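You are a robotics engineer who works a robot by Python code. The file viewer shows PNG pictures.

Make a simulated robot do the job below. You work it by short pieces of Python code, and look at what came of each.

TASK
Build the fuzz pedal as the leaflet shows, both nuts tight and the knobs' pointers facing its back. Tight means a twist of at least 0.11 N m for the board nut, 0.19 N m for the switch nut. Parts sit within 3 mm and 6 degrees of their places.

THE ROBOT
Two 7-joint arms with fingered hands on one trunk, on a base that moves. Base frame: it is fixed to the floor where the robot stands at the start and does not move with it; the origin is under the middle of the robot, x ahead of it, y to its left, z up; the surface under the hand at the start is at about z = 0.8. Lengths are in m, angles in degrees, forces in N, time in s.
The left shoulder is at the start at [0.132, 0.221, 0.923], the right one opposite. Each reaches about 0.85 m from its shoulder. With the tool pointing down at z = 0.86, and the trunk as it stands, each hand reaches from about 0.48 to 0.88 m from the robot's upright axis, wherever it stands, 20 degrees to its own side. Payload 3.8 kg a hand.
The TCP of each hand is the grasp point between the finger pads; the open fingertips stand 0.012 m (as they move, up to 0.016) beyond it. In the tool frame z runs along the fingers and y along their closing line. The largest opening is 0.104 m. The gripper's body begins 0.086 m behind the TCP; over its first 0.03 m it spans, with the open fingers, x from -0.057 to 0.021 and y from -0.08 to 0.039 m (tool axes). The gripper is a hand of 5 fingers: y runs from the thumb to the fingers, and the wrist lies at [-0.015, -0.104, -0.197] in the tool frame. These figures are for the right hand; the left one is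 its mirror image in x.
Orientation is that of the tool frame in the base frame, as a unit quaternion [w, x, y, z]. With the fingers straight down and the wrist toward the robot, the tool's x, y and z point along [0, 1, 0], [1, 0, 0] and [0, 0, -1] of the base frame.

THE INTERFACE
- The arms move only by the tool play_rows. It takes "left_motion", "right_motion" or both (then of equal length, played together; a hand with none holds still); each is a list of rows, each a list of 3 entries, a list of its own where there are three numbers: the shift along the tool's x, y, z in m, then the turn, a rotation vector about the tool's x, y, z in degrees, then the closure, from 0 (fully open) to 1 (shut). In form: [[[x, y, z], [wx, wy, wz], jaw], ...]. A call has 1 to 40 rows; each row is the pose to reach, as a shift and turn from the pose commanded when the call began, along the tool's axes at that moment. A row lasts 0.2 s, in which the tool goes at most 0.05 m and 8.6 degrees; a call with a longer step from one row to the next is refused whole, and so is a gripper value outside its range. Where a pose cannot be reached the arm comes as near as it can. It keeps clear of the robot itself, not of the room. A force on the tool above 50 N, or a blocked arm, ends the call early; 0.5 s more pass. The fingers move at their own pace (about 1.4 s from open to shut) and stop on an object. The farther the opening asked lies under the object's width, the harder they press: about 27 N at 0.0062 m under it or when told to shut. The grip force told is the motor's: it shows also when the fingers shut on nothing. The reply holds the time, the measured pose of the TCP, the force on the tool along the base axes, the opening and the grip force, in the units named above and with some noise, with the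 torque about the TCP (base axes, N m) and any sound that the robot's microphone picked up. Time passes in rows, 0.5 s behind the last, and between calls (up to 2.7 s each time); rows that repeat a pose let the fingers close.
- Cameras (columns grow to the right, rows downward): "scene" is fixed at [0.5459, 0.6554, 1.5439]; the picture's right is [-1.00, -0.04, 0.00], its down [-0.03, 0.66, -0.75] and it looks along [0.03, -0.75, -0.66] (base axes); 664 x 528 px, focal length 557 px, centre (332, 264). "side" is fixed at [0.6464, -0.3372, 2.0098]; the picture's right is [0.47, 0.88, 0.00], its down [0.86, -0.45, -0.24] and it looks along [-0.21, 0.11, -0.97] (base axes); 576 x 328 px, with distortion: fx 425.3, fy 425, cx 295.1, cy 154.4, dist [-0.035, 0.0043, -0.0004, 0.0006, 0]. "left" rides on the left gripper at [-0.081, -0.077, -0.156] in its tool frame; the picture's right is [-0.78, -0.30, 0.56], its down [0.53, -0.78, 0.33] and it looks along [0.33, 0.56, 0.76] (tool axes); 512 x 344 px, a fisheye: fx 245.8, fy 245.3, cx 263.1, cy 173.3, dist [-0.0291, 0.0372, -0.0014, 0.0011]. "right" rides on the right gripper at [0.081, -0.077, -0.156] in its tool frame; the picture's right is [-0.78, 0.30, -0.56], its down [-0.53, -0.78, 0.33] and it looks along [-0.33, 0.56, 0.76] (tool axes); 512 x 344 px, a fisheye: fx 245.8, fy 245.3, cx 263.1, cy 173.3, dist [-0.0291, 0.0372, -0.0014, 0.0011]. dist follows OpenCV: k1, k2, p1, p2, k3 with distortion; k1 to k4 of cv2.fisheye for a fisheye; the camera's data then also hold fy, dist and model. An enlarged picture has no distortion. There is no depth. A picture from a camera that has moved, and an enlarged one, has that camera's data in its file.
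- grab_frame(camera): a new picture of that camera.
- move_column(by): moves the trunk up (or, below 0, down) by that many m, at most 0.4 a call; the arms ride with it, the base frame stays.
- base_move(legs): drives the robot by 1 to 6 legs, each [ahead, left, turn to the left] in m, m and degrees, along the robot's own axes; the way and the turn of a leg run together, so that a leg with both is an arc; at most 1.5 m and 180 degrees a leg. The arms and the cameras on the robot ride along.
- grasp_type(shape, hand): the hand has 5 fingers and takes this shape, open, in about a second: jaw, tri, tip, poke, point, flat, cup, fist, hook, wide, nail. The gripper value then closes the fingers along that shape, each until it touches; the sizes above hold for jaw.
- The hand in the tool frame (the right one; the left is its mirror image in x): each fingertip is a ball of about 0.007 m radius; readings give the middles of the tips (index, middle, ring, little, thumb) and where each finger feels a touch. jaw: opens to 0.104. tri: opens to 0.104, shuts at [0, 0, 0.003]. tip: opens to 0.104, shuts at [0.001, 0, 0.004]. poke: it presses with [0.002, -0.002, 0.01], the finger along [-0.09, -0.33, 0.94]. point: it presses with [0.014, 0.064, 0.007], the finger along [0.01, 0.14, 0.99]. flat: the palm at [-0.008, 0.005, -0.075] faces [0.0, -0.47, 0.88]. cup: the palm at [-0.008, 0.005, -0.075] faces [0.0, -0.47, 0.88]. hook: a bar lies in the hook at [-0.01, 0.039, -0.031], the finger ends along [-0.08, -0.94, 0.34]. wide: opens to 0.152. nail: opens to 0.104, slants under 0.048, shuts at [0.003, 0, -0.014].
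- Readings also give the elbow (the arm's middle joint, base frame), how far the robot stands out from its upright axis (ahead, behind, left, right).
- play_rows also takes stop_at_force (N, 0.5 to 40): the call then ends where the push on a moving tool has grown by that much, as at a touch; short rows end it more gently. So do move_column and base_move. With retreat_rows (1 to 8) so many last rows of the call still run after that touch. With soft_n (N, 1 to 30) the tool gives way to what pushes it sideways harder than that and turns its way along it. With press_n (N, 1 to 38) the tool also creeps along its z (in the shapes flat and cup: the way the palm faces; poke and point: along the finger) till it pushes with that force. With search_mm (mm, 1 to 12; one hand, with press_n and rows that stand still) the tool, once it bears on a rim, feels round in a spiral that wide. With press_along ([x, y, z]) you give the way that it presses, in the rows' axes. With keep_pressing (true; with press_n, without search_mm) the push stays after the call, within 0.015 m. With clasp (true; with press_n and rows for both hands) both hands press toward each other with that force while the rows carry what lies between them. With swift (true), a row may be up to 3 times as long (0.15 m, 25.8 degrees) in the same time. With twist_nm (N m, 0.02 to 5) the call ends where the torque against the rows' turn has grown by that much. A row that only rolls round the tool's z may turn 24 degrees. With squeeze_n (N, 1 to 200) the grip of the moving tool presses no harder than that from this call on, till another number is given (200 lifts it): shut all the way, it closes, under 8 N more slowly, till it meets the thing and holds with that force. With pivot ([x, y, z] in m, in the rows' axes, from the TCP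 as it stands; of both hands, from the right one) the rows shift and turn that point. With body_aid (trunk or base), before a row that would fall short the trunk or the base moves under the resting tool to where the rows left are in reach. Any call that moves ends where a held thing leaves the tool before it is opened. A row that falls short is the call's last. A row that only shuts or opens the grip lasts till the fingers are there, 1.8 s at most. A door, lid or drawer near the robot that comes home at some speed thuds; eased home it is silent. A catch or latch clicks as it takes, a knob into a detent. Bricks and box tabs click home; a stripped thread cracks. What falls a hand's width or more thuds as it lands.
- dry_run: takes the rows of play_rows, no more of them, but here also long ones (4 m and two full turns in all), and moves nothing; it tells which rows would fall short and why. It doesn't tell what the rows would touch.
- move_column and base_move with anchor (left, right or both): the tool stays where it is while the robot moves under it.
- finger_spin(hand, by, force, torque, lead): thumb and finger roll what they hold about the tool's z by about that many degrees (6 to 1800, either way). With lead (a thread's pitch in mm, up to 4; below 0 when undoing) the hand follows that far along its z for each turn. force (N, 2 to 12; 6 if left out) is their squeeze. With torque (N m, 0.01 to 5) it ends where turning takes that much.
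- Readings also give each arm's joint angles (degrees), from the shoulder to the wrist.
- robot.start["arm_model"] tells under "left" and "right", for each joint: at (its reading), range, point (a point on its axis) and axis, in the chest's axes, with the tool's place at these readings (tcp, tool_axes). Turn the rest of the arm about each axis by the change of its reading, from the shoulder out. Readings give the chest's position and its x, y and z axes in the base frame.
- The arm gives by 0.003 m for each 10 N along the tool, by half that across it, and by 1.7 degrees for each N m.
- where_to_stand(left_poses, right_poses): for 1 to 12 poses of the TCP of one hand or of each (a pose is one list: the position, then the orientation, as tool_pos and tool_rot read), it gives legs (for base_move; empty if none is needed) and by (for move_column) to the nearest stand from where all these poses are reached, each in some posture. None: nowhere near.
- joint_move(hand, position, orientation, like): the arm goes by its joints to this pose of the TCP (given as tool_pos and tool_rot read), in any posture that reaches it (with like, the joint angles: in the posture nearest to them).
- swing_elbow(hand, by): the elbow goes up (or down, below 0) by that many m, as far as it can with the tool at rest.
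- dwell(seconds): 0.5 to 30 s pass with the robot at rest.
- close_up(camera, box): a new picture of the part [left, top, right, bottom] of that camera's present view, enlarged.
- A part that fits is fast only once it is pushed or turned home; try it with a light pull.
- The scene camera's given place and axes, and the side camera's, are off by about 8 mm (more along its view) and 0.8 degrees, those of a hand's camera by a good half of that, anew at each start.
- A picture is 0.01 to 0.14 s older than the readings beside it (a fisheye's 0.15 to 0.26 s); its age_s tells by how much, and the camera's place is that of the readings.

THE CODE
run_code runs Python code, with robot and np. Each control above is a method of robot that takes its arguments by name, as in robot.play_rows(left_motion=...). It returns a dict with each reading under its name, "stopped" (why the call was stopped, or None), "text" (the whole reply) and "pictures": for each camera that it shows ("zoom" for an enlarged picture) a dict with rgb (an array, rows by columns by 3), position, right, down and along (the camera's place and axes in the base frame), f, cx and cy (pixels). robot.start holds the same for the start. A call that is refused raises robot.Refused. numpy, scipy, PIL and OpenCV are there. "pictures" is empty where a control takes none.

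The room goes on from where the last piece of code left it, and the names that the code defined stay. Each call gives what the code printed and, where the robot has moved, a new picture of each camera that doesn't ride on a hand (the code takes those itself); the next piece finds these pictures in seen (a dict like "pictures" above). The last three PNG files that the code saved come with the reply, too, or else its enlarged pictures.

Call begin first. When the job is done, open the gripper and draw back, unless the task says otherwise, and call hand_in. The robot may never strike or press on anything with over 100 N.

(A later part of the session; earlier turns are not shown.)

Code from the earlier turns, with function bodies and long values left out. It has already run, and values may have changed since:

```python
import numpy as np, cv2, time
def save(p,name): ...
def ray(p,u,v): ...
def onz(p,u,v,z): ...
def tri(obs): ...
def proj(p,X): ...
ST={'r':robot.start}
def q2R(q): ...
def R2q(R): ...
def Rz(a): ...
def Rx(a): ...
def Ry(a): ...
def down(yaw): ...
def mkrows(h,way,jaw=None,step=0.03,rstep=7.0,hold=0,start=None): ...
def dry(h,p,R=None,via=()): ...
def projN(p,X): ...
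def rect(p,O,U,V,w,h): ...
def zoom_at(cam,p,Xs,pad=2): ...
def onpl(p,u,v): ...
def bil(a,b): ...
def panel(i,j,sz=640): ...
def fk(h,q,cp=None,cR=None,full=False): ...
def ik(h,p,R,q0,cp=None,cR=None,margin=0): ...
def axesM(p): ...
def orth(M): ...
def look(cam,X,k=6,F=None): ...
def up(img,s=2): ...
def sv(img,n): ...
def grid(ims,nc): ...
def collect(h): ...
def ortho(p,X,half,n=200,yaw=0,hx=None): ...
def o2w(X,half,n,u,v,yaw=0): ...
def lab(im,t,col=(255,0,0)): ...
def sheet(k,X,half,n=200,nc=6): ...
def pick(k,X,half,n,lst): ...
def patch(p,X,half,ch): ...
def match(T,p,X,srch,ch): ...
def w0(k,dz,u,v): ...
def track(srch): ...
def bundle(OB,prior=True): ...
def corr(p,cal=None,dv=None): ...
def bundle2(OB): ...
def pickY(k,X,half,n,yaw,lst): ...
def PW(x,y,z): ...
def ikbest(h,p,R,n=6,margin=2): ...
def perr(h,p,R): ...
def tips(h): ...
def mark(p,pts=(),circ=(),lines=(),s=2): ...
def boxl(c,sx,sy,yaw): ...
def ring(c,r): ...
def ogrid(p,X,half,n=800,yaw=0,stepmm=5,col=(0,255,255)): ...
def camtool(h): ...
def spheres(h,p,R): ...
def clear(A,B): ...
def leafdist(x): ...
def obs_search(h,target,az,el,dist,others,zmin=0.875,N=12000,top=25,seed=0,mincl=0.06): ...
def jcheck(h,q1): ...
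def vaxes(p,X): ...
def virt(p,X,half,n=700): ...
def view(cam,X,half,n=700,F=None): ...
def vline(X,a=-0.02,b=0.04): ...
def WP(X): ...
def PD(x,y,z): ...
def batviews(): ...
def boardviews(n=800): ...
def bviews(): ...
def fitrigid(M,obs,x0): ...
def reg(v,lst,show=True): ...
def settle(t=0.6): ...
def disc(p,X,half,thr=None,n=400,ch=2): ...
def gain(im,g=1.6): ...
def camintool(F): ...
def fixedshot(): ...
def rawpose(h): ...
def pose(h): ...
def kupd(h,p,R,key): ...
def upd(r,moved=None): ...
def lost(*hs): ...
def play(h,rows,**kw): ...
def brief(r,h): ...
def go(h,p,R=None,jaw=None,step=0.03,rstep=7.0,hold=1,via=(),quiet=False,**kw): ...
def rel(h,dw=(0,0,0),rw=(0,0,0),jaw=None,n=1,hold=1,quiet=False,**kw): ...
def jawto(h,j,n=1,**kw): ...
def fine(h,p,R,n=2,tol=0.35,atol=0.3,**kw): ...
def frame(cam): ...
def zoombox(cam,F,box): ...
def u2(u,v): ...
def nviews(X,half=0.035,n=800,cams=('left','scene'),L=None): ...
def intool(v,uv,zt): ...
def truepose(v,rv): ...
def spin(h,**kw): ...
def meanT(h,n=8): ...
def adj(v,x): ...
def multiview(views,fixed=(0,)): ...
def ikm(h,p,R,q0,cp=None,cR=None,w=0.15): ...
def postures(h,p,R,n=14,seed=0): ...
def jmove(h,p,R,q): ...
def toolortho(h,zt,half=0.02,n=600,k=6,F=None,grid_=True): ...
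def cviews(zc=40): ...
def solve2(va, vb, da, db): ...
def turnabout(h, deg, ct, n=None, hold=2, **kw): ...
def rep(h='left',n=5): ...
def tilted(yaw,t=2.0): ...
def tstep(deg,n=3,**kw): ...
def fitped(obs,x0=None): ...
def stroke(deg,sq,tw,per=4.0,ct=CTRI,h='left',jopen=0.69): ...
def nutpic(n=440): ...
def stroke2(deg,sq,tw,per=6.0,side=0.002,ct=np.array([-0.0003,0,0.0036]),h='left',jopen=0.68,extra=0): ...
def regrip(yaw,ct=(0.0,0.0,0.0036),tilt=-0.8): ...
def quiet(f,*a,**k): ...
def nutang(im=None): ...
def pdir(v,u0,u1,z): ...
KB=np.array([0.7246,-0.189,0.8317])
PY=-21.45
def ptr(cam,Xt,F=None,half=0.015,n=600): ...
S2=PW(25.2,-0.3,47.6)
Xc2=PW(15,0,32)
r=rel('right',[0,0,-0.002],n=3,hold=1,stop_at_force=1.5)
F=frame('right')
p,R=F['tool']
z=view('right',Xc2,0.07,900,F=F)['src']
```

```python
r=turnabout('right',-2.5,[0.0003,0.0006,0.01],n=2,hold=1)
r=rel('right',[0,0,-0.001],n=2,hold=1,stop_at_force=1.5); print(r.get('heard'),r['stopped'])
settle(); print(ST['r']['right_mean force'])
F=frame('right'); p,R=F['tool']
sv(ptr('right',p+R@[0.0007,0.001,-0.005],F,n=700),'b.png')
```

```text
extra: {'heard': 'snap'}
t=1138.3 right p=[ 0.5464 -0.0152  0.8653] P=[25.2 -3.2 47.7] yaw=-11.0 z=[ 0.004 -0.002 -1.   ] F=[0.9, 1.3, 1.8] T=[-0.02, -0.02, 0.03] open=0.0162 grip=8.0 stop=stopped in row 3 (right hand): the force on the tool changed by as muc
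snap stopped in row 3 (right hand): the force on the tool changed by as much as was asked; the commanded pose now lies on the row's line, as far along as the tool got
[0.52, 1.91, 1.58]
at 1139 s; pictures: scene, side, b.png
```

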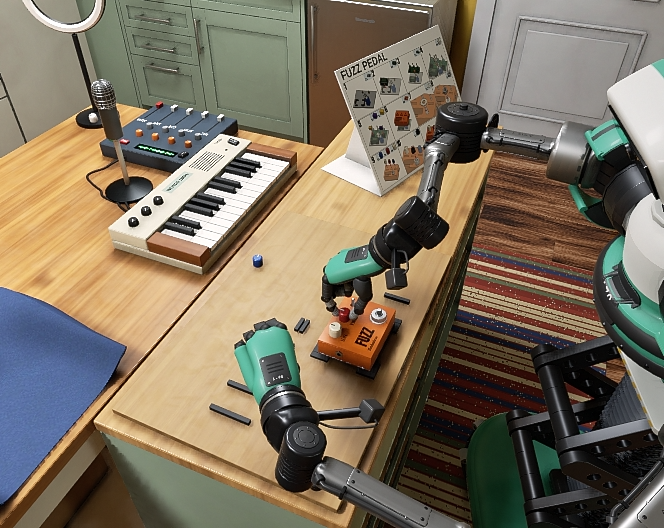

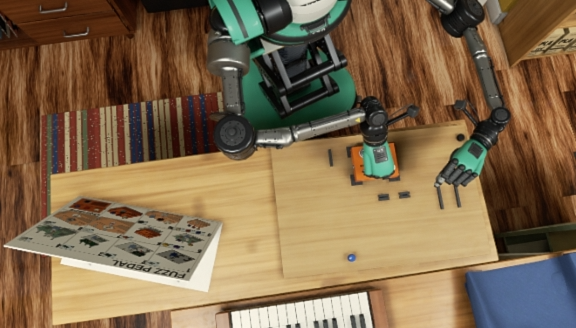

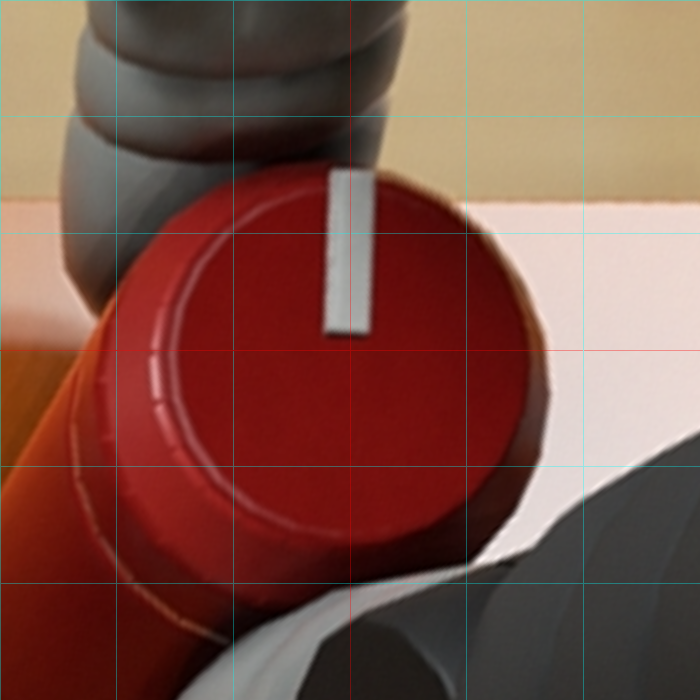

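```python
r=rel('right',[0,0.0006,0],n=1,hold=3,press_n=4); print(r.get('heard'))
b0=view('left',S2,0.028,580)
for i in range(6):
    r=rel('right',[0,0,0.001],n=1,hold=2)
    if r['right_ft_force'][2]<-0.9: break
b1=view('left',S2,0.028,580)
r=rel('right',[0,0,-0.0007],n=1,hold=1)
r=jawto('right',0.7)
rel('right',[0,0,0.05],n=5,hold=1)
settle()
sv(np.hstack([b0['rgb'],b1['rgb'],ptr('right',PW(25.7,-0.3,52.5),n=580)]),'a.png')
```

```text
t=1139.9 right p=[ 0.5467 -0.0138  0.8654] P=[25.  -1.8 47.8] yaw=-11.0 z=[ 0.005 -0.001 -1.   ] F=[0.44, 0.21, 3.26] T=[-0.01, -0.02, 0.03] open=0.0162 grip=8.0 stop=
None
t=1140.6 right p=[ 0.5468 -0.014   0.8661] P=[25.1 -1.9 48.5] yaw=-11.0 z=[ 0.005 -0.001 -1.   ] F=[0.52, 1.23, 1.54] T=[-0.05, -0.04, -0.01] open=0.0162 grip=8.3 stop=
t=1141.3 right p=[ 0.5468 -0.014   0.8671] P=[25.1 -1.9 49.5] yaw=-11.0 z=[ 0.005 -0.001 -1.   ] F=[0.64, 0.61, 1.03] T=[0.0, -0.01, -0.06] open=0.0162 grip=8.1 stop=
t=1142.0 right p=[ 0.5464 -0.0132  0.867 ] P=[24.5 -1.3 49.5] yaw=-11.0 z=[ 0.004 -0.002 -1.   ] F=[0.06, 0.17, -0.88] T=[-0.02, 0.0, -0.04] open=0.0161 grip=8.0 stop=
t=1142.7 right p=[ 0.5465 -0.0129  0.8683] P=[24.5 -1.  50.7] yaw=-11.0 z=[ 0.003 -0.002 -1.   ] F=[-0.1, -0.29, -2.74] T=[-0.01, -0.04, -0.05] open=0.0161 grip=8.3 stop=
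t=1143.4 right p=[ 0.5468 -0.013   0.8672] P=[24.8 -1.  49.6] yaw=-11.0 z=[ 0.003 -0.003 -1.   ] F=[0.2, -0.9, -2.3] T=[0.0, -0.04, -0.05] open=0.0161 grip=8.2 stop=
t=1146.5 right p=[ 0.5466 -0.0131  0.9172] P=[24.7 -1.2 99.6] yaw=-11.0 z=[ 0.004 -0.002 -1.   ] F=[0.2, -0.5, 0.2] T=[-0.05, 0.0, 0.01] open=0.0314 grip=0.0 stop=
at 1147 s; pictures: scene, side, a.png
```

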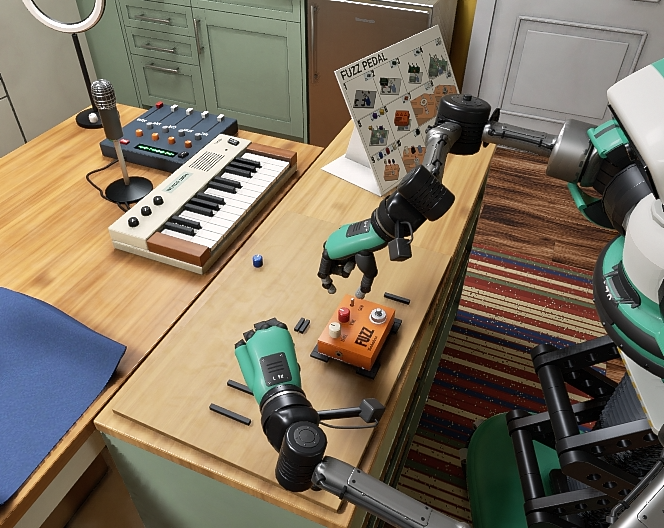

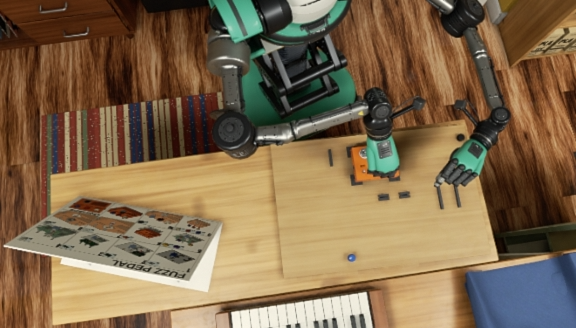

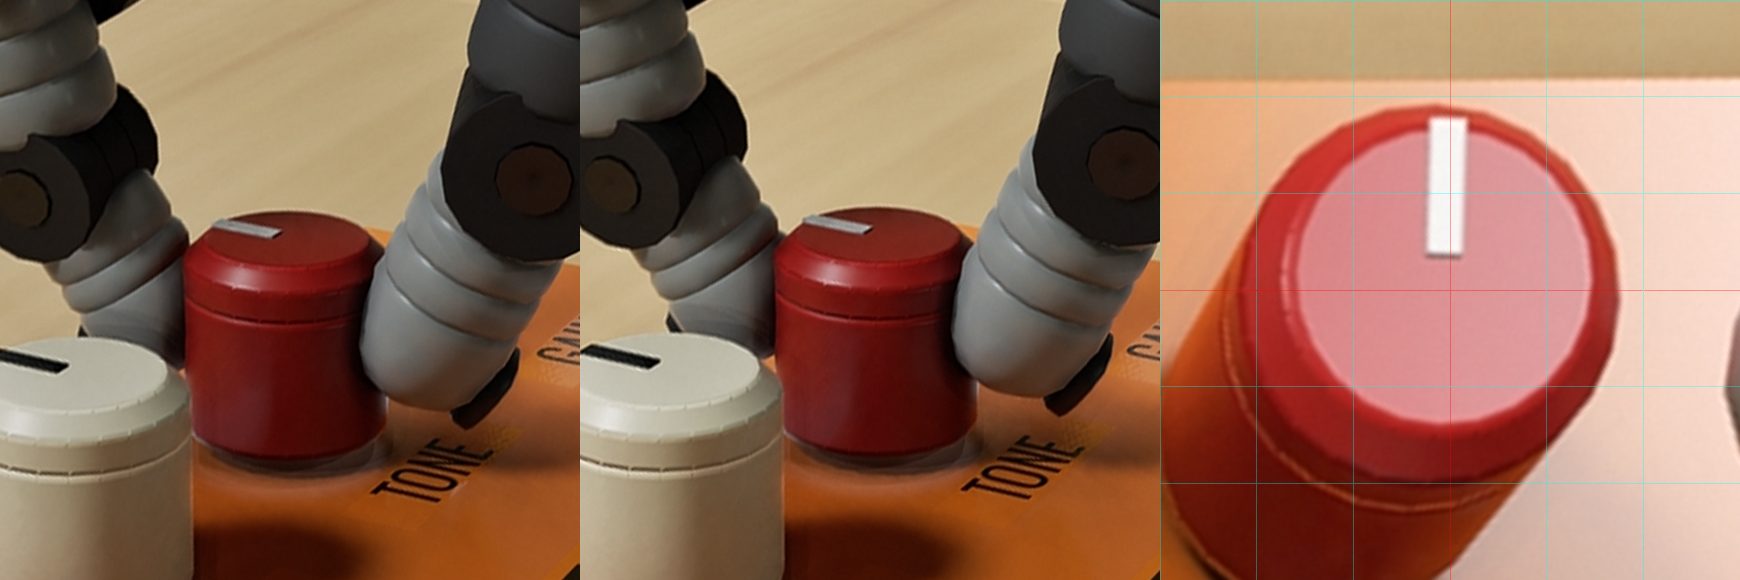

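```python
T1=PW(140,-105,0); T1[2]=0.8122; print(T1)
print(dry('right',KB+[0,0,0.03],down(-15),via=[(KB+[0,0,0.09],down(-15))]))
go('right',KB+[0,0,0.09],down(-15),jaw=0.68,step=0.02,hold=0)
go('right',KB+[0,0,0.03],down(-15),step=0.012,hold=2)
print(ST['r']['right_elbow'],ST['r']['right_joint angles'])
settle()
a,b,c=nviews(KB,0.03,580,cams=('right','left','scene'),L=[vline(KB,-0.02,0.01)])
p,R=pose('right')
sv(toolortho('right',p[2]-0.832,0.025,700),'b.png')
```

```text
[ 0.616  -0.1519  0.8122]
every row is in reach
right fingertips at the last pose, as now bent (base frame): [[0.747, -0.196, 0.857], [0.719, -0.197, 0.908], [0.711, -0.213, 0.917], [0.707, -0.223, 0.923], [0.702, -0.184, 0.858]]
t=1150.2 right p=[ 0.7242 -0.1883  0.9215] P=[254.  -99.3 103.9] yaw=-15.0 z=[-0.003  0.004 -1.   ] F=[-0.4, 0.1, -0.6] T=[0.01, -0.02, 0.01] open=0.0336 grip=0.1 stop=
t=1151.6 right p=[ 0.724  -0.1899  0.862 ] P=[ 254.4 -100.8   44.4] yaw=-15.1 z=[ 0.005  0.    -1.   ] F=[0.04, 0.21, -0.28] T=[-0.04, 0.03, -0.02] open=0.0336 grip=0.0 stop=
[0.3418, -0.3587, 1.0283] [101.0, 32.9, -81.8, 69.3, 55.6, -70.6, 54.8]
at 1152 s; pictures: scene, side, a.png, b.png
```

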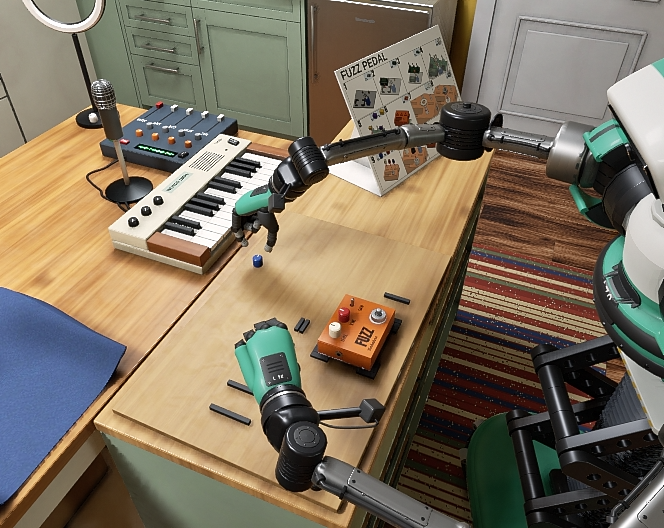

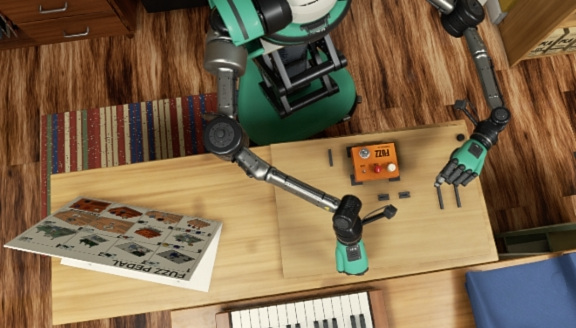

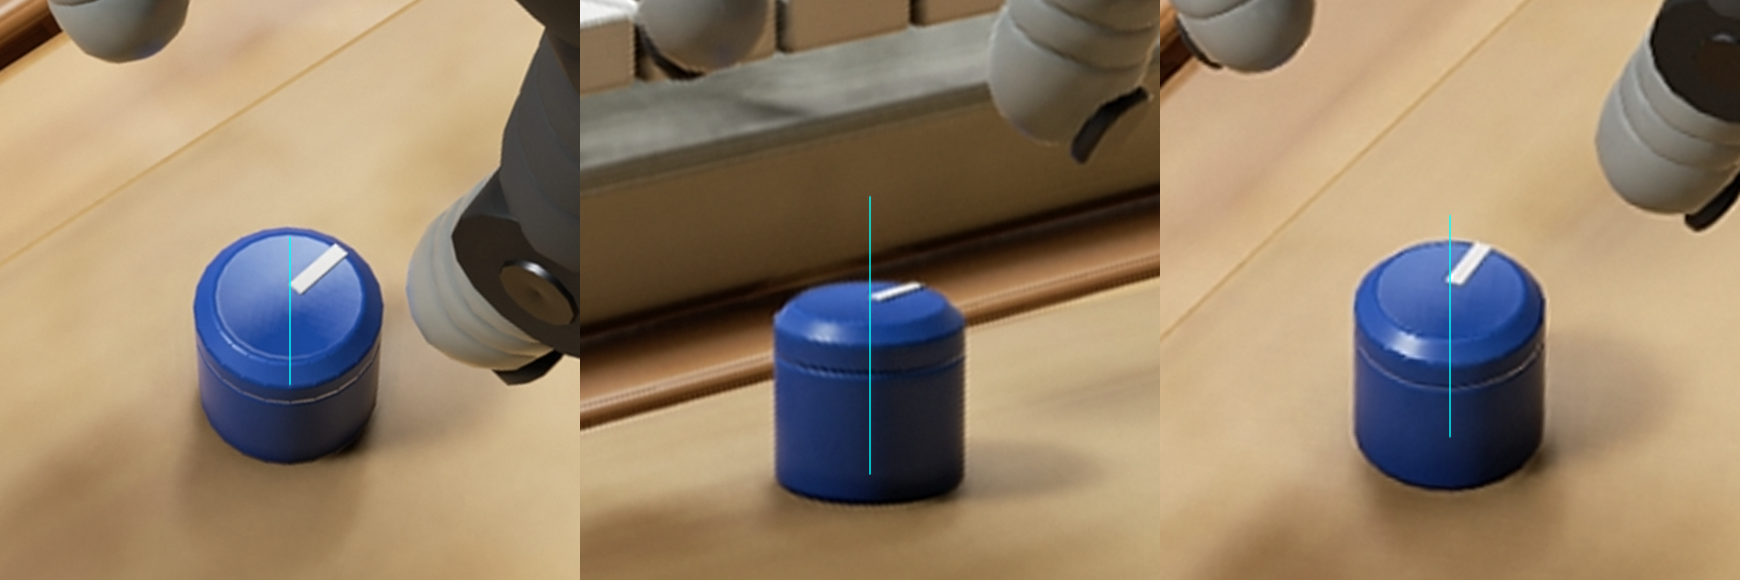

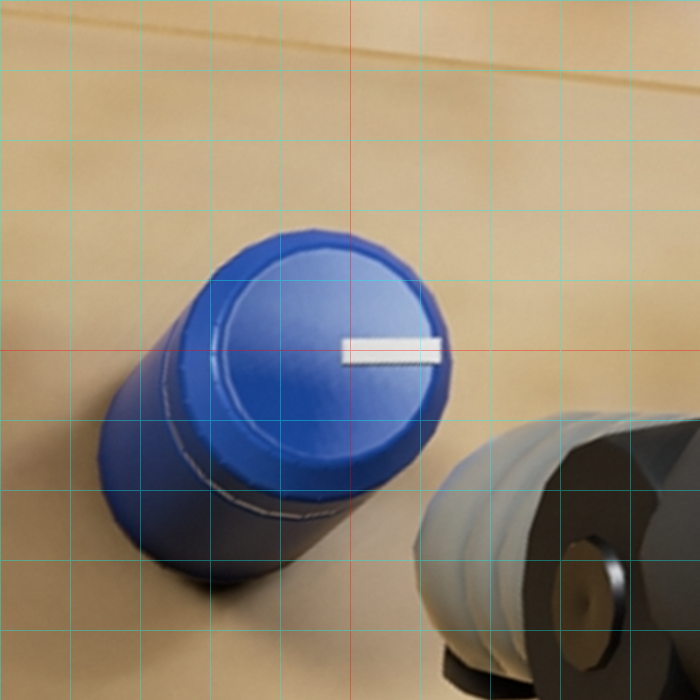

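```python
p,R=pose('right')
kc=p+R@np.array([0.0015,-0.0003,p[2]-0.832]); print(kc)
pg=kc-R@np.array([0.0,-0.0005,0]); pg[2]=0.8275
go('right',pg,down(-15),step=0.006,hold=2,stop_at_force=2.5)
r=jawto('right',1.0,n=2,squeeze_n=8); brief(r,'right'); print(r.get('right_touch'))
r=rel('right',[0,0,0.012],n=3,hold=1); print(r.get('right_touch'))
pT=np.array([T1[0],T1[1],0.8395])
print(dry('right',pT,down(78)))
if 0.013<r['right_opening']<0.022:
    go('right',pT,down(78),step=0.015,rstep=5,hold=2)
    print(ST['r']['right_elbow'],ST['r']['right_joint angles'])
    r=rel('right',[0,0,-0.009],n=4,hold=1,stop_at_force=1.8)
    if not r['stopped']: r=rel('right',[0,0,-0.005],n=8,hold=1,stop_at_force=1.5)
settle(); print(ST['r']['right_mean force'],ST['r'].get('right_touch'))
a,b,c=nviews(T1+[0,0,0.012],0.03,580,cams=('right','left','scene'))
```

```text
[ 0.7241 -0.1883  0.832 ]
t=1154.1 right p=[ 0.725  -0.1884  0.8273] P=[254.8 -99.1   9.7] yaw=-15.0 z=[ 0.001  0.    -1.   ] F=[-0.2, 0.19, -0.16] T=[-0.01, 0.03, -0.02] open=0.0336 grip=0.2 stop=
t=1155.8 right p=[ 0.725  -0.1884  0.8273] P=[254.8 -99.1   9.7] yaw=-15.0 z=[ 0.001  0.    -1.   ] F=[-0.06, 0.16, 0.08] T=[0.01, 0.01, 0.0] open=0.018 grip=3.6 stop=
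[[-0.0004, 0.0096, 0.003], None, None, None, [-0.0007, -0.0097, 0.0018]]
t=1157.1 right p=[ 0.7251 -0.1885  0.8392] P=[254.9 -99.1  21.6] yaw=-15.1 z=[ 0.  0. -1.] F=[0.4, -0.1, -0.7] T=[-0.02, -0.03, 0.01] open=0.018 grip=2.9 stop=
[[-0.0011, 0.0099, 0.003], None, None, None, [-0.0012, -0.0089, 0.0019]]
every row is in reach
right fingertips at the last pose, as now bent (base frame): [[0.62, -0.139, 0.835], [0.624, -0.158, 0.894], [0.64, -0.164, 0.901], [0.652, -0.168, 0.907], [0.614, -0.169, 0.836]]
t=1161.4 right p=[ 0.617  -0.1522  0.8388] P=[ 141.  -104.9   21.2] yaw=78.0 z=[ 0.001 -0.001 -1.   ] F=[0.21, -0.5, 0.14] T=[0.01, 0.01, -0.01] open=0.018 grip=3.8 stop=
[0.3118, -0.3948, 0.9966] [90.9, 40.9, -70.0, 71.0, 106.4, -73.2, -53.7]
t=1162.6 right p=[ 0.6166 -0.1524  0.8302] P=[ 140.7 -105.2   12.7] yaw=78.0 z=[ 0.001 -0.002 -1.   ] F=[0.1, 0.4, 0.2] T=[-0.01, 0.04, -0.02] open=0.018 grip=3.6 stop=
t=1165.6 right p=[ 0.6162 -0.1519  0.8265] P=[ 140.2 -104.9    8.9] yaw=77.9 z=[ 0.002 -0.002 -1.   ] F=[-0.1, 0.0, 1.5] T=[0.01, 0.05, -0.01] open=0.0168 grip=4.1 stop=stopped in row 9 (right hand): the force on the tool changed by as muc
[0.41, -0.45, 1.14] [[-0.001, 0.01, 0.0036], None, None, None, [-0.0013, -0.0099, 0.0024]]
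at 1166 s; pictures: scene, side, a.png
```

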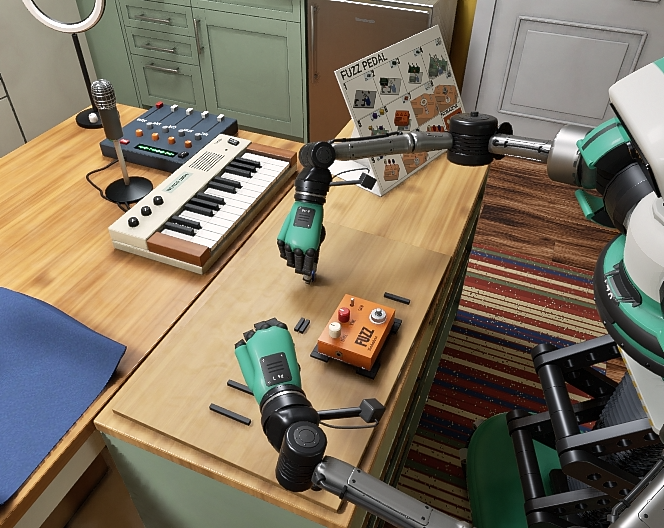

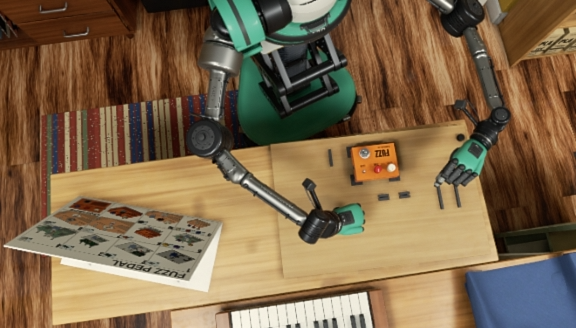

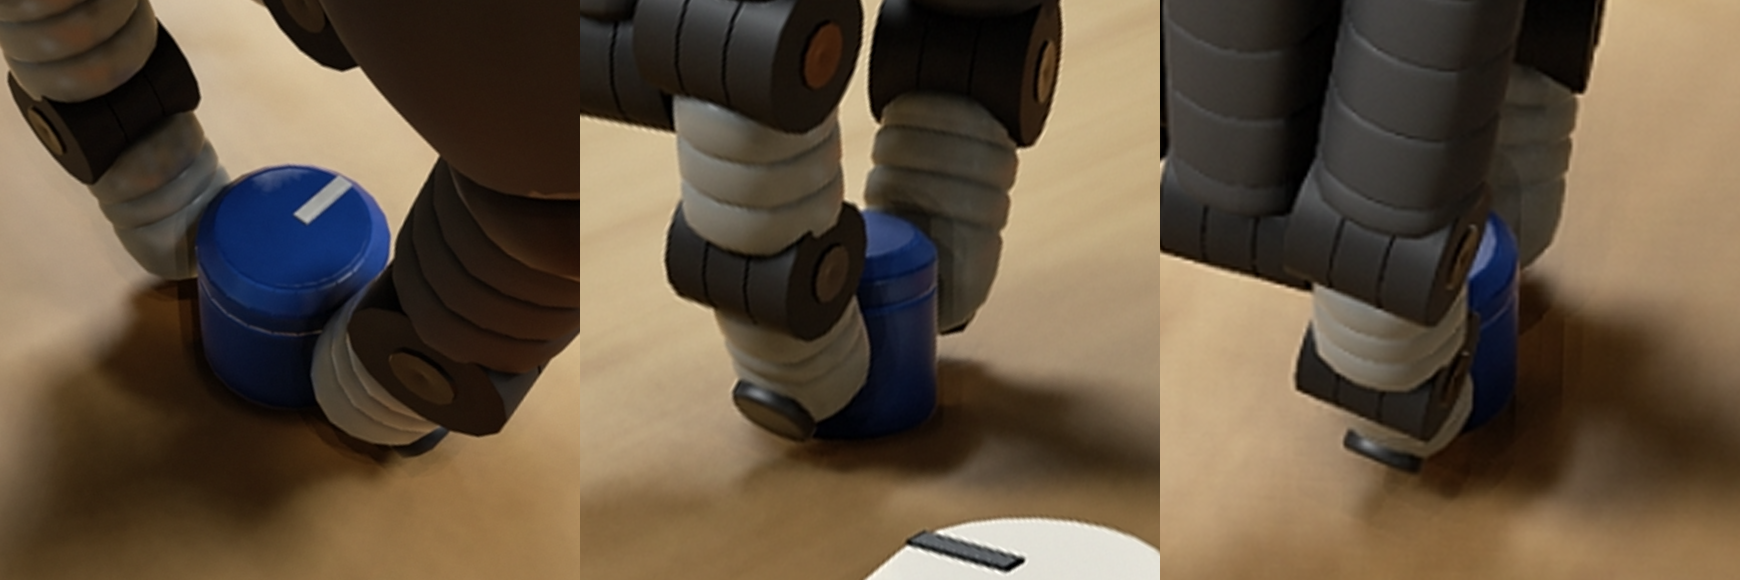

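```python
p,R=pose('right'); kc=p.copy(); kc[2]=0.832
r=jawto('right',0.68)
rel('right',[0,0,0.035],n=4,hold=0)
go('right',kc+[0,0,0.03],down(0),step=0.015,rstep=6,hold=3)
settle()
p,R=pose('right')
sv(toolortho('right',p[2]-0.832,0.025,700),'b.png')
```

```text
t=1168.9 right p=[ 0.6164 -0.1521  0.8615] P=[ 140.4 -105.    43.9] yaw=78.0 z=[ 0.002 -0.002 -1.   ] F=[-0.1, -0.6, -0.3] T=[0.01, -0.04, 0.01] open=0.0332 grip=0.0 stop=
t=1172.8 right p=[ 0.6167 -0.1513  0.8625] P=[ 140.5 -104.2   44.9] yaw=0.0 z=[-0.     0.001 -1.   ] F=[-0.11, -0.22, -0.24] T=[0.03, -0.02, 0.01] open=0.0332 grip=0.2 stop=
at 1173 s; pictures: scene, side, b.png
```

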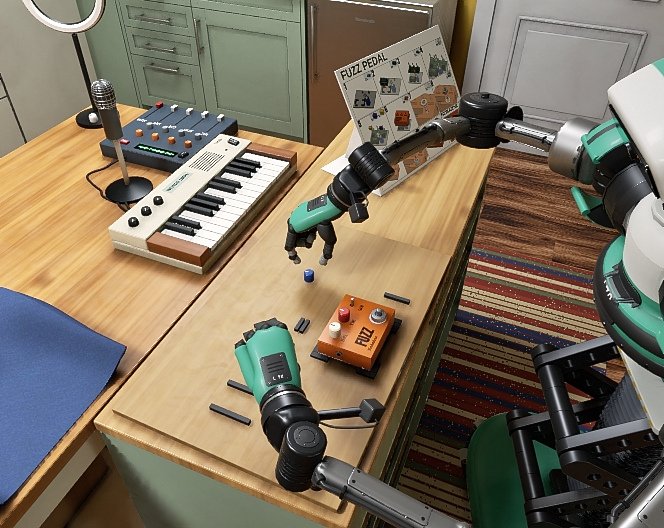

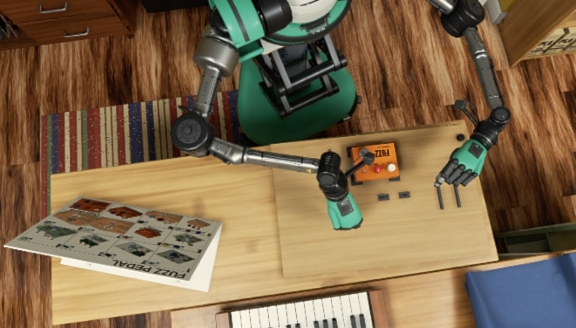

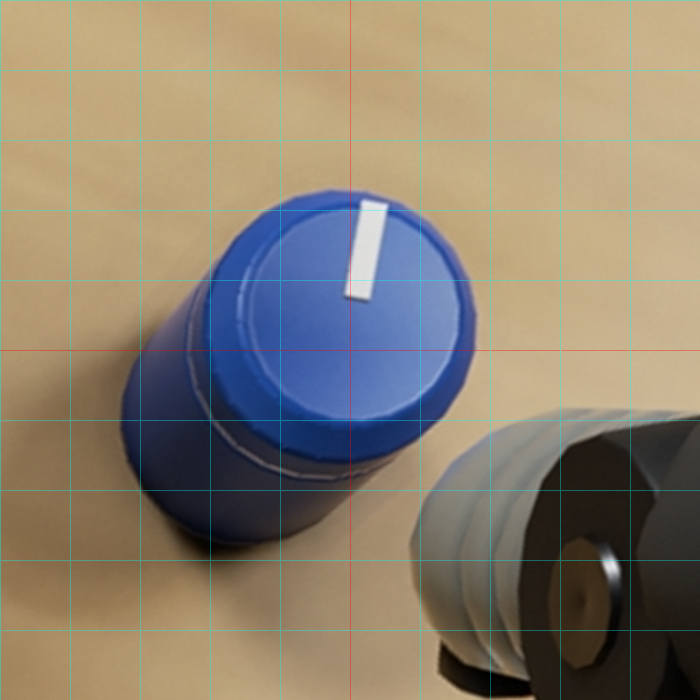

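```python
p,R=pose('right')
kc=p+R@np.array([-0.0003,0.0026,p[2]-0.832]); print(kc)
pg=kc-R@np.array([0.0,-0.0003,0]); pg[2]=0.8275
go('right',pg+[0,0,0.022],down(0),step=0.006,hold=0)
go('right',pg,down(0),step=0.005,hold=2,stop_at_force=2.5)
r=jawto('right',1.0,n=2,squeeze_n=7); brief(r,'right'); print(r.get('right_touch'))
r=rel('right',[0,0,0.015],n=3,hold=1); print(r.get('right_touch'))
assert 0.013<r['right_opening']<0.022
p,R=pose('right'); kb=np.array([0.0,0.0,0.0148])
Rk=down(PY+11); S3=PW(25.4,-38.3,47.6)
pt=S3+[0,0,0.004]-Rk@kb
go('right',[p[0],p[1],0.90],R,step=0.015,hold=0)
go('right',[pt[0],pt[1],0.90],Rk,step=0.015,rstep=4,hold=1)
go('right',pt,Rk,step=0.006,hold=2)
print(ST['r']['right_elbow'],ST['r']['right_joint angles'],ST['r']['right_gripper_force'])
settle()
a,b,c=nviews(S3,0.028,580,cams=('right','left','scene'),L=[vline(S3,-0.016,0.025)])
F=frame('right'); p,R=F['tool']
z=view('right',Xc2,0.07,900,F=F)['src']
sv(np.hstack([ogrid(z,Xc2,0.07,840,PY,10),ptr('right',p+R@[0.0,0.0,-0.005],F,n=840)]),'b.png')
```

```text
[ 0.6189 -0.1513  0.832 ]
t=1174.4 right p=[ 0.6193 -0.1514  0.8492] P=[ 142.9 -103.3   31.6] yaw=-0.0 z=[ 0.     0.001 -1.   ] F=[0.1, 0.6, 0.9] T=[0.02, -0.01, -0.02] open=0.0332 grip=0.1 stop=
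t=1176.2 right p=[ 0.619  -0.1513  0.8275] P=[ 142.5 -103.3    9.9] yaw=0.1 z=[ 0. -0. -1.] F=[0.14, 0.15, 0.12] T=[0.01, 0.02, 0.01] open=0.0332 grip=0.0 stop=
t=1177.9 right p=[ 0.619  -0.1513  0.8275] P=[ 142.5 -103.3    9.9] yaw=0.1 z=[ 0. -0. -1.] F=[0.18, 0.02, 0.3] T=[0.02, 0.01, 0.0] open=0.0154 grip=6.8 stop=
[[0.0012, 0.0092, 0.0029], None, None, None, [0.0016, -0.0099, 0.0024]]
t=1179.1 right p=[ 0.6195 -0.1514  0.8424] P=[ 143.1 -103.3   24.8] yaw=0.1 z=[ 0. -0. -1.] F=[0.2, -0.1, -0.5] T=[-0.03, -0.01, -0.02] open=0.0147 grip=7.1 stop=
[[0.0005, 0.0091, 0.0032], None, None, None, [0.0013, -0.0096, 0.0012]]
t=1180.4 right p=[ 0.6194 -0.1516  0.8998] P=[ 143.  -103.5   82.2] yaw=0.1 z=[ 0. -0. -1.] F=[-0.4, 1.0, -0.3] T=[0.0, 0.01, -0.01] open=0.0147 grip=6.7 stop=
t=1182.8 right p=[ 0.5332 -0.0476  0.8996] P=[ 24.8 -38.2  82. ] yaw=-10.5 z=[-0.002 -0.005 -1.   ] F=[0.4, -0.7, 0.3] T=[-0.03, -0.02, 0.03] open=0.0139 grip=7.0 stop=
t=1183.9 right p=[ 0.5338 -0.0474  0.8841] P=[ 25.3 -37.8  66.5] yaw=-10.5 z=[-0.001  0.    -1.   ] F=[0.15, 0.02, 0.07] T=[-0.03, -0.02, -0.01] open=0.0139 grip=7.3 stop=
[0.3374, -0.3684, 1.0332] [100.8, 34.9, -80.7, 112.9, 53.0, -94.3, 84.0] 7.3
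at 1185 s; pictures: scene, side, a.png, b.png
```

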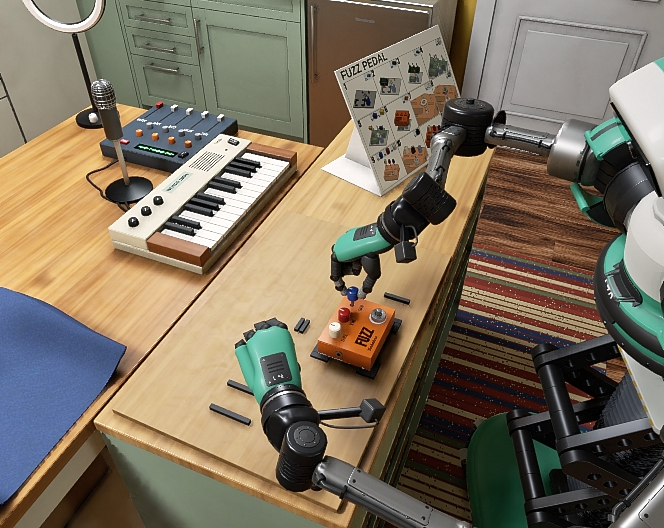

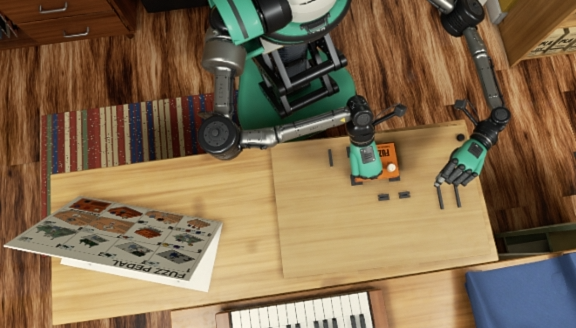

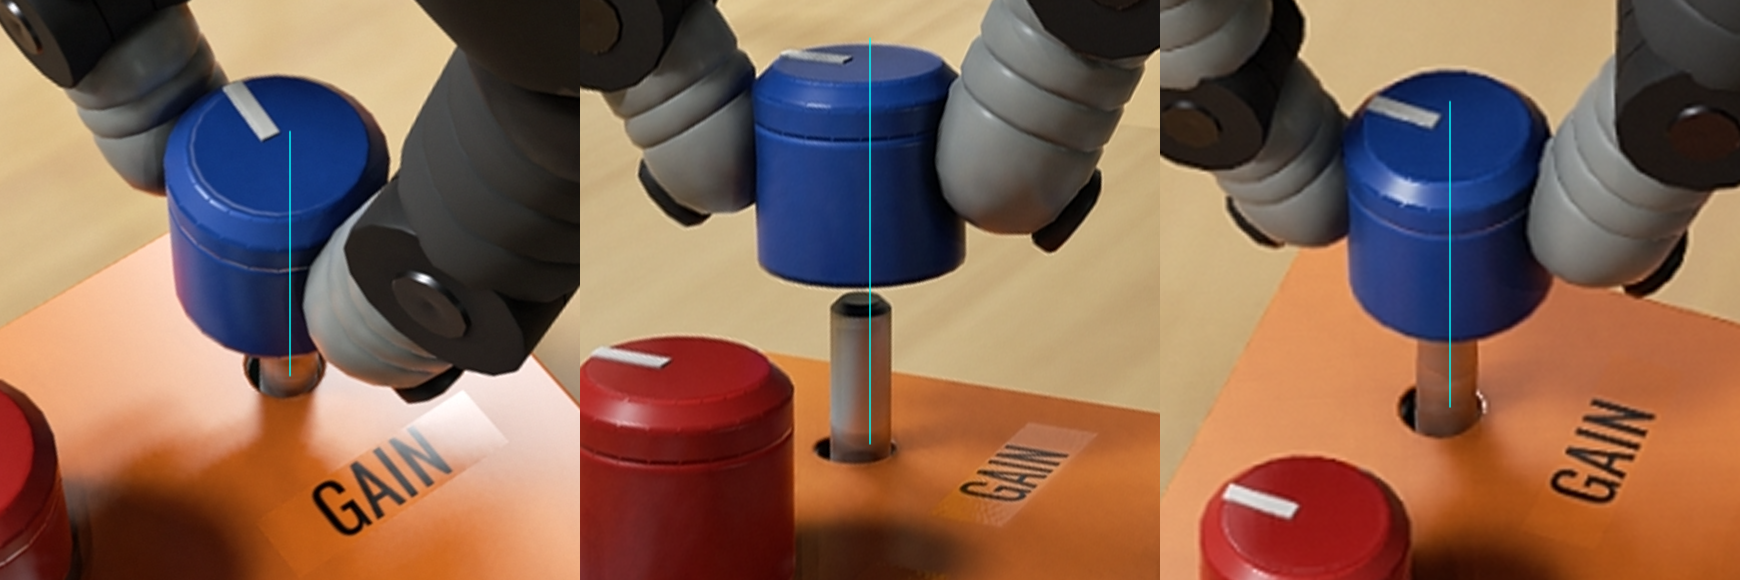

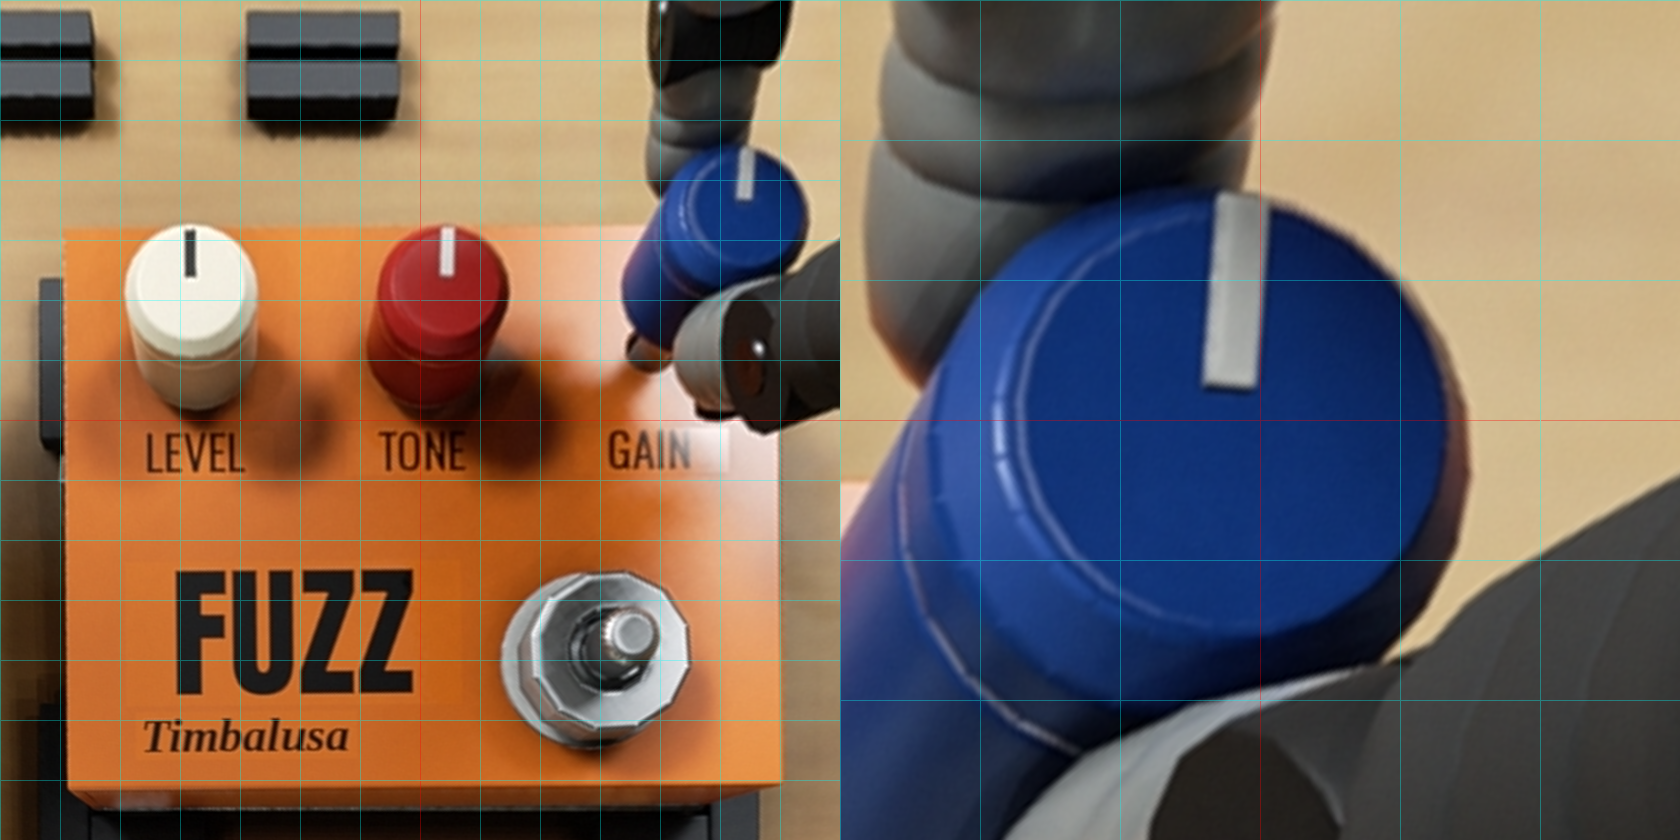

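```python
PY=-21.1
r=turnabout('right',4.5,[0.0011,0.0,0.01],n=2,hold=1)
rel('right',PD(1.0,-2.2,-1.5),n=2,hold=2)
settle()
a,b,c=nviews(S3,0.028,580,cams=('right','left','scene'),L=[vline(S3,-0.016,0.025)])
F=frame('right'); p,R=F['tool']
z=view('right',Xc2,0.07,900,F=F)['src']
sv(np.hstack([ogrid(z,Xc2,0.07,840,PY,10),ptr('right',p+R@[0.0,0.0,-0.005],F,n=840)]),'b.png')
```

```text
t=1186.1 right p=[ 0.5339 -0.0502  0.8825] P=[ 26.1 -40.5  64.9] yaw=-6.0 z=[-0.001  0.003 -1.   ] F=[-0.08, -0.02, -0.07] T=[-0.03, -0.02, -0.03] open=0.0152 grip=6.9 stop=
at 1187 s; pictures: scene, side, a.png, b.png
```

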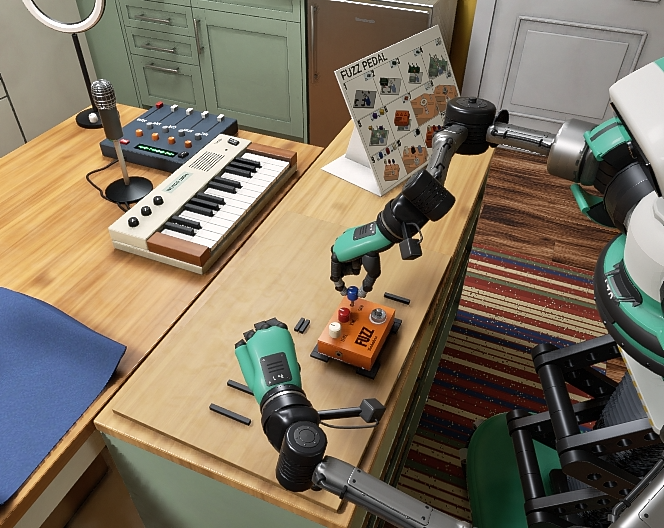

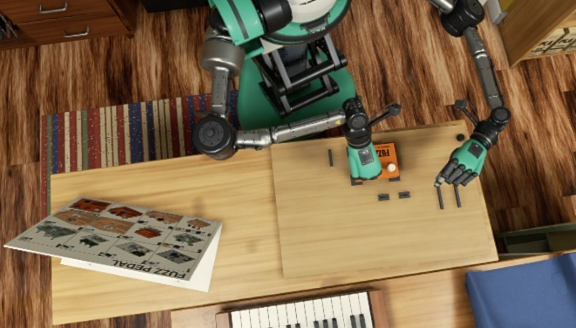

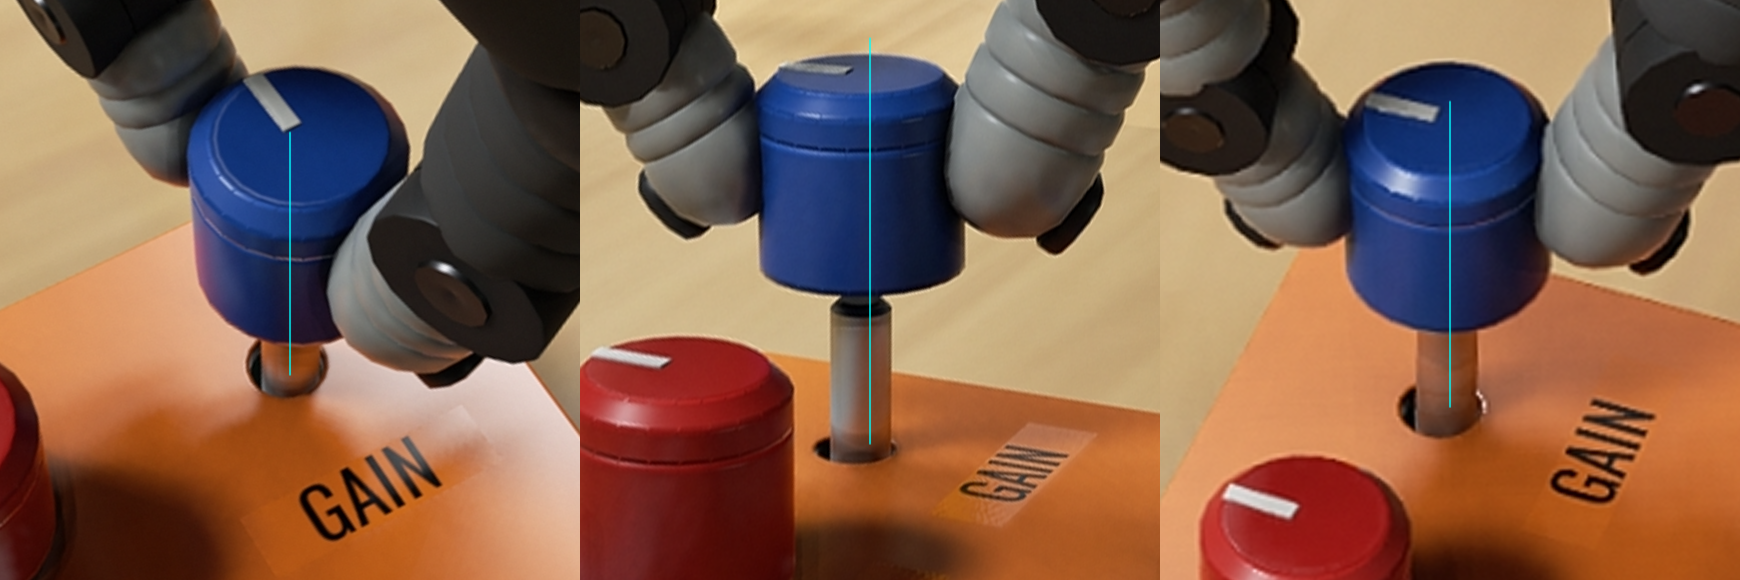

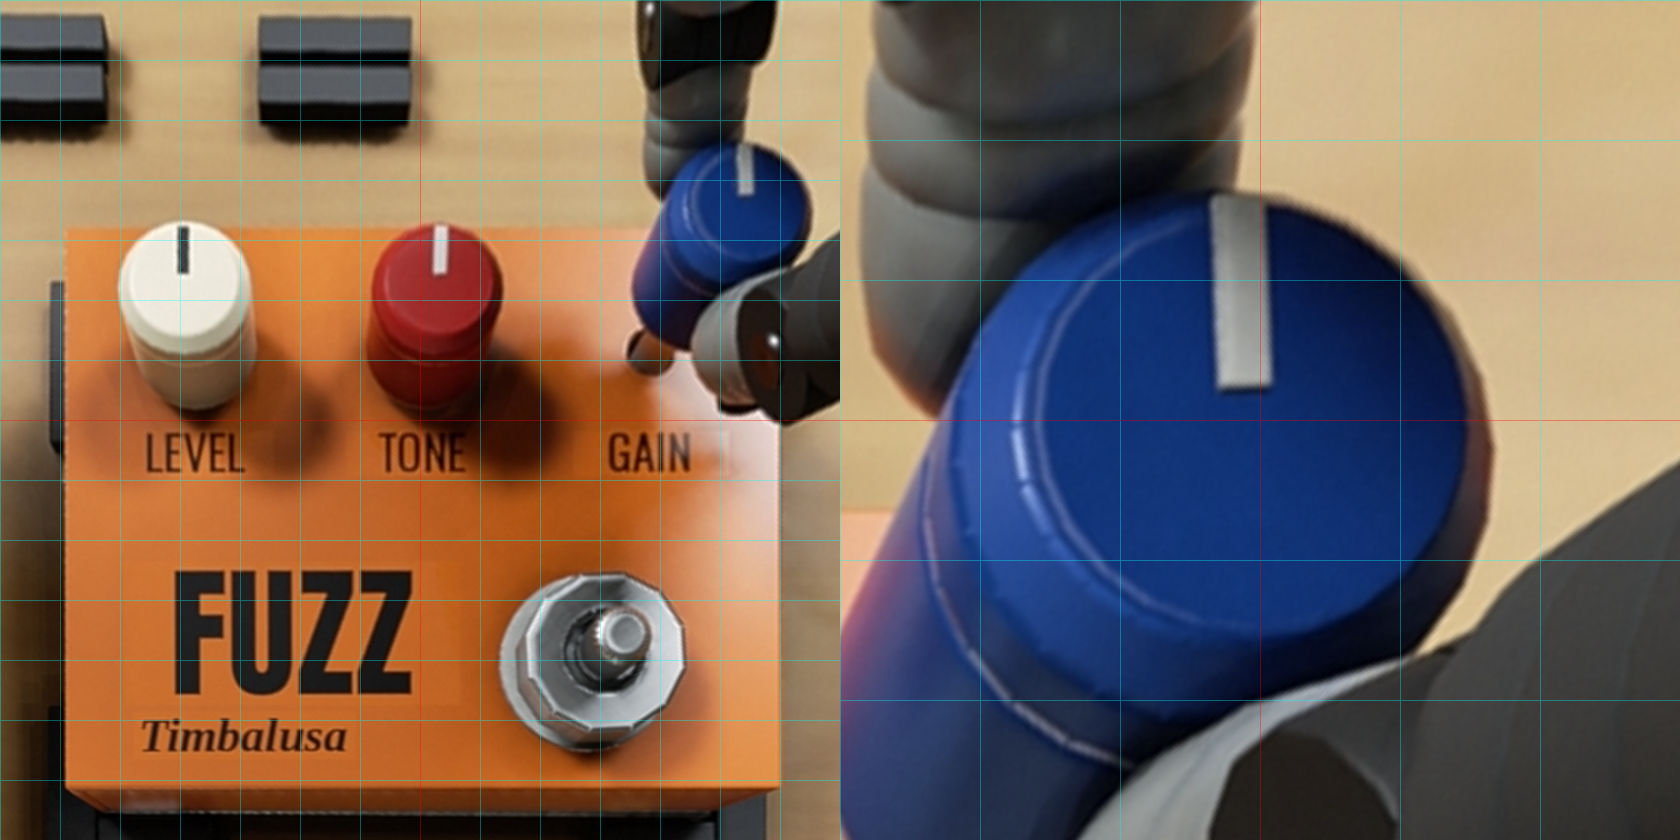

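```python
r=turnabout('right',-1.2,[0.0006,0.0,0.01],n=1,hold=1)
rel('right',PD(-0.2,0.8,0),n=1,hold=1)
r=rel('right',[0,0,-0.010],n=12,hold=1,stop_at_force=2); print(r.get('heard'),r['stopped'])
if not r['stopped']:
    r=rel('right',[0,0,-0.0055],n=7,hold=1,stop_at_force=2); print(r.get('heard'),r['stopped'],r.get('right_touch'))
settle(); print(ST['r']['right_mean force'])
a,b,c=nviews(S3,0.028,580,cams=('right','left','scene'),L=[vline(S3,-0.016,0.025)])
F=frame('right'); p,R=F['tool']
z=view('right',Xc2,0.07,900,F=F)['src']
sv(np.hstack([ogrid(z,Xc2,0.07,840,PY,10),ptr('right',p+R@[0.0,0.0,-0.005],F,n=840)]),'b.png')
```

```text
t=1187.7 right p=[ 0.5341 -0.049   0.8826] P=[ 25.9 -39.3  65. ] yaw=-7.1 z=[ 0.001  0.003 -1.   ] F=[-0.3, -0.9, -0.4] T=[0.02, -0.03, -0.02] open=0.0142 grip=7.3 stop=
t=1190.7 right p=[ 0.5343 -0.0493  0.8727] P=[ 26.1 -39.5  55.1] yaw=-7.1 z=[ 0.002  0.003 -1.   ] F=[0.7, 0.2, -0.8] T=[-0.01, 0.01, -0.01] open=0.0152 grip=6.5 stop=
None None
t=1192.7 right p=[ 0.5344 -0.0493  0.8676] P=[ 26.2 -39.5  50. ] yaw=-7.0 z=[ 0.002  0.003 -1.   ] F=[-0.9, 0.2, -0.2] T=[-0.01, 0.01, 0.03] open=0.0152 grip=7.2 stop=
None None [[-0.0003, 0.0089, 0.0029], None, None, None, [0.0014, -0.0094, 0.002]]
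[-0.25, 0.92, 0.36]
at 1193 s; pictures: scene, side, a.png, b.png
```

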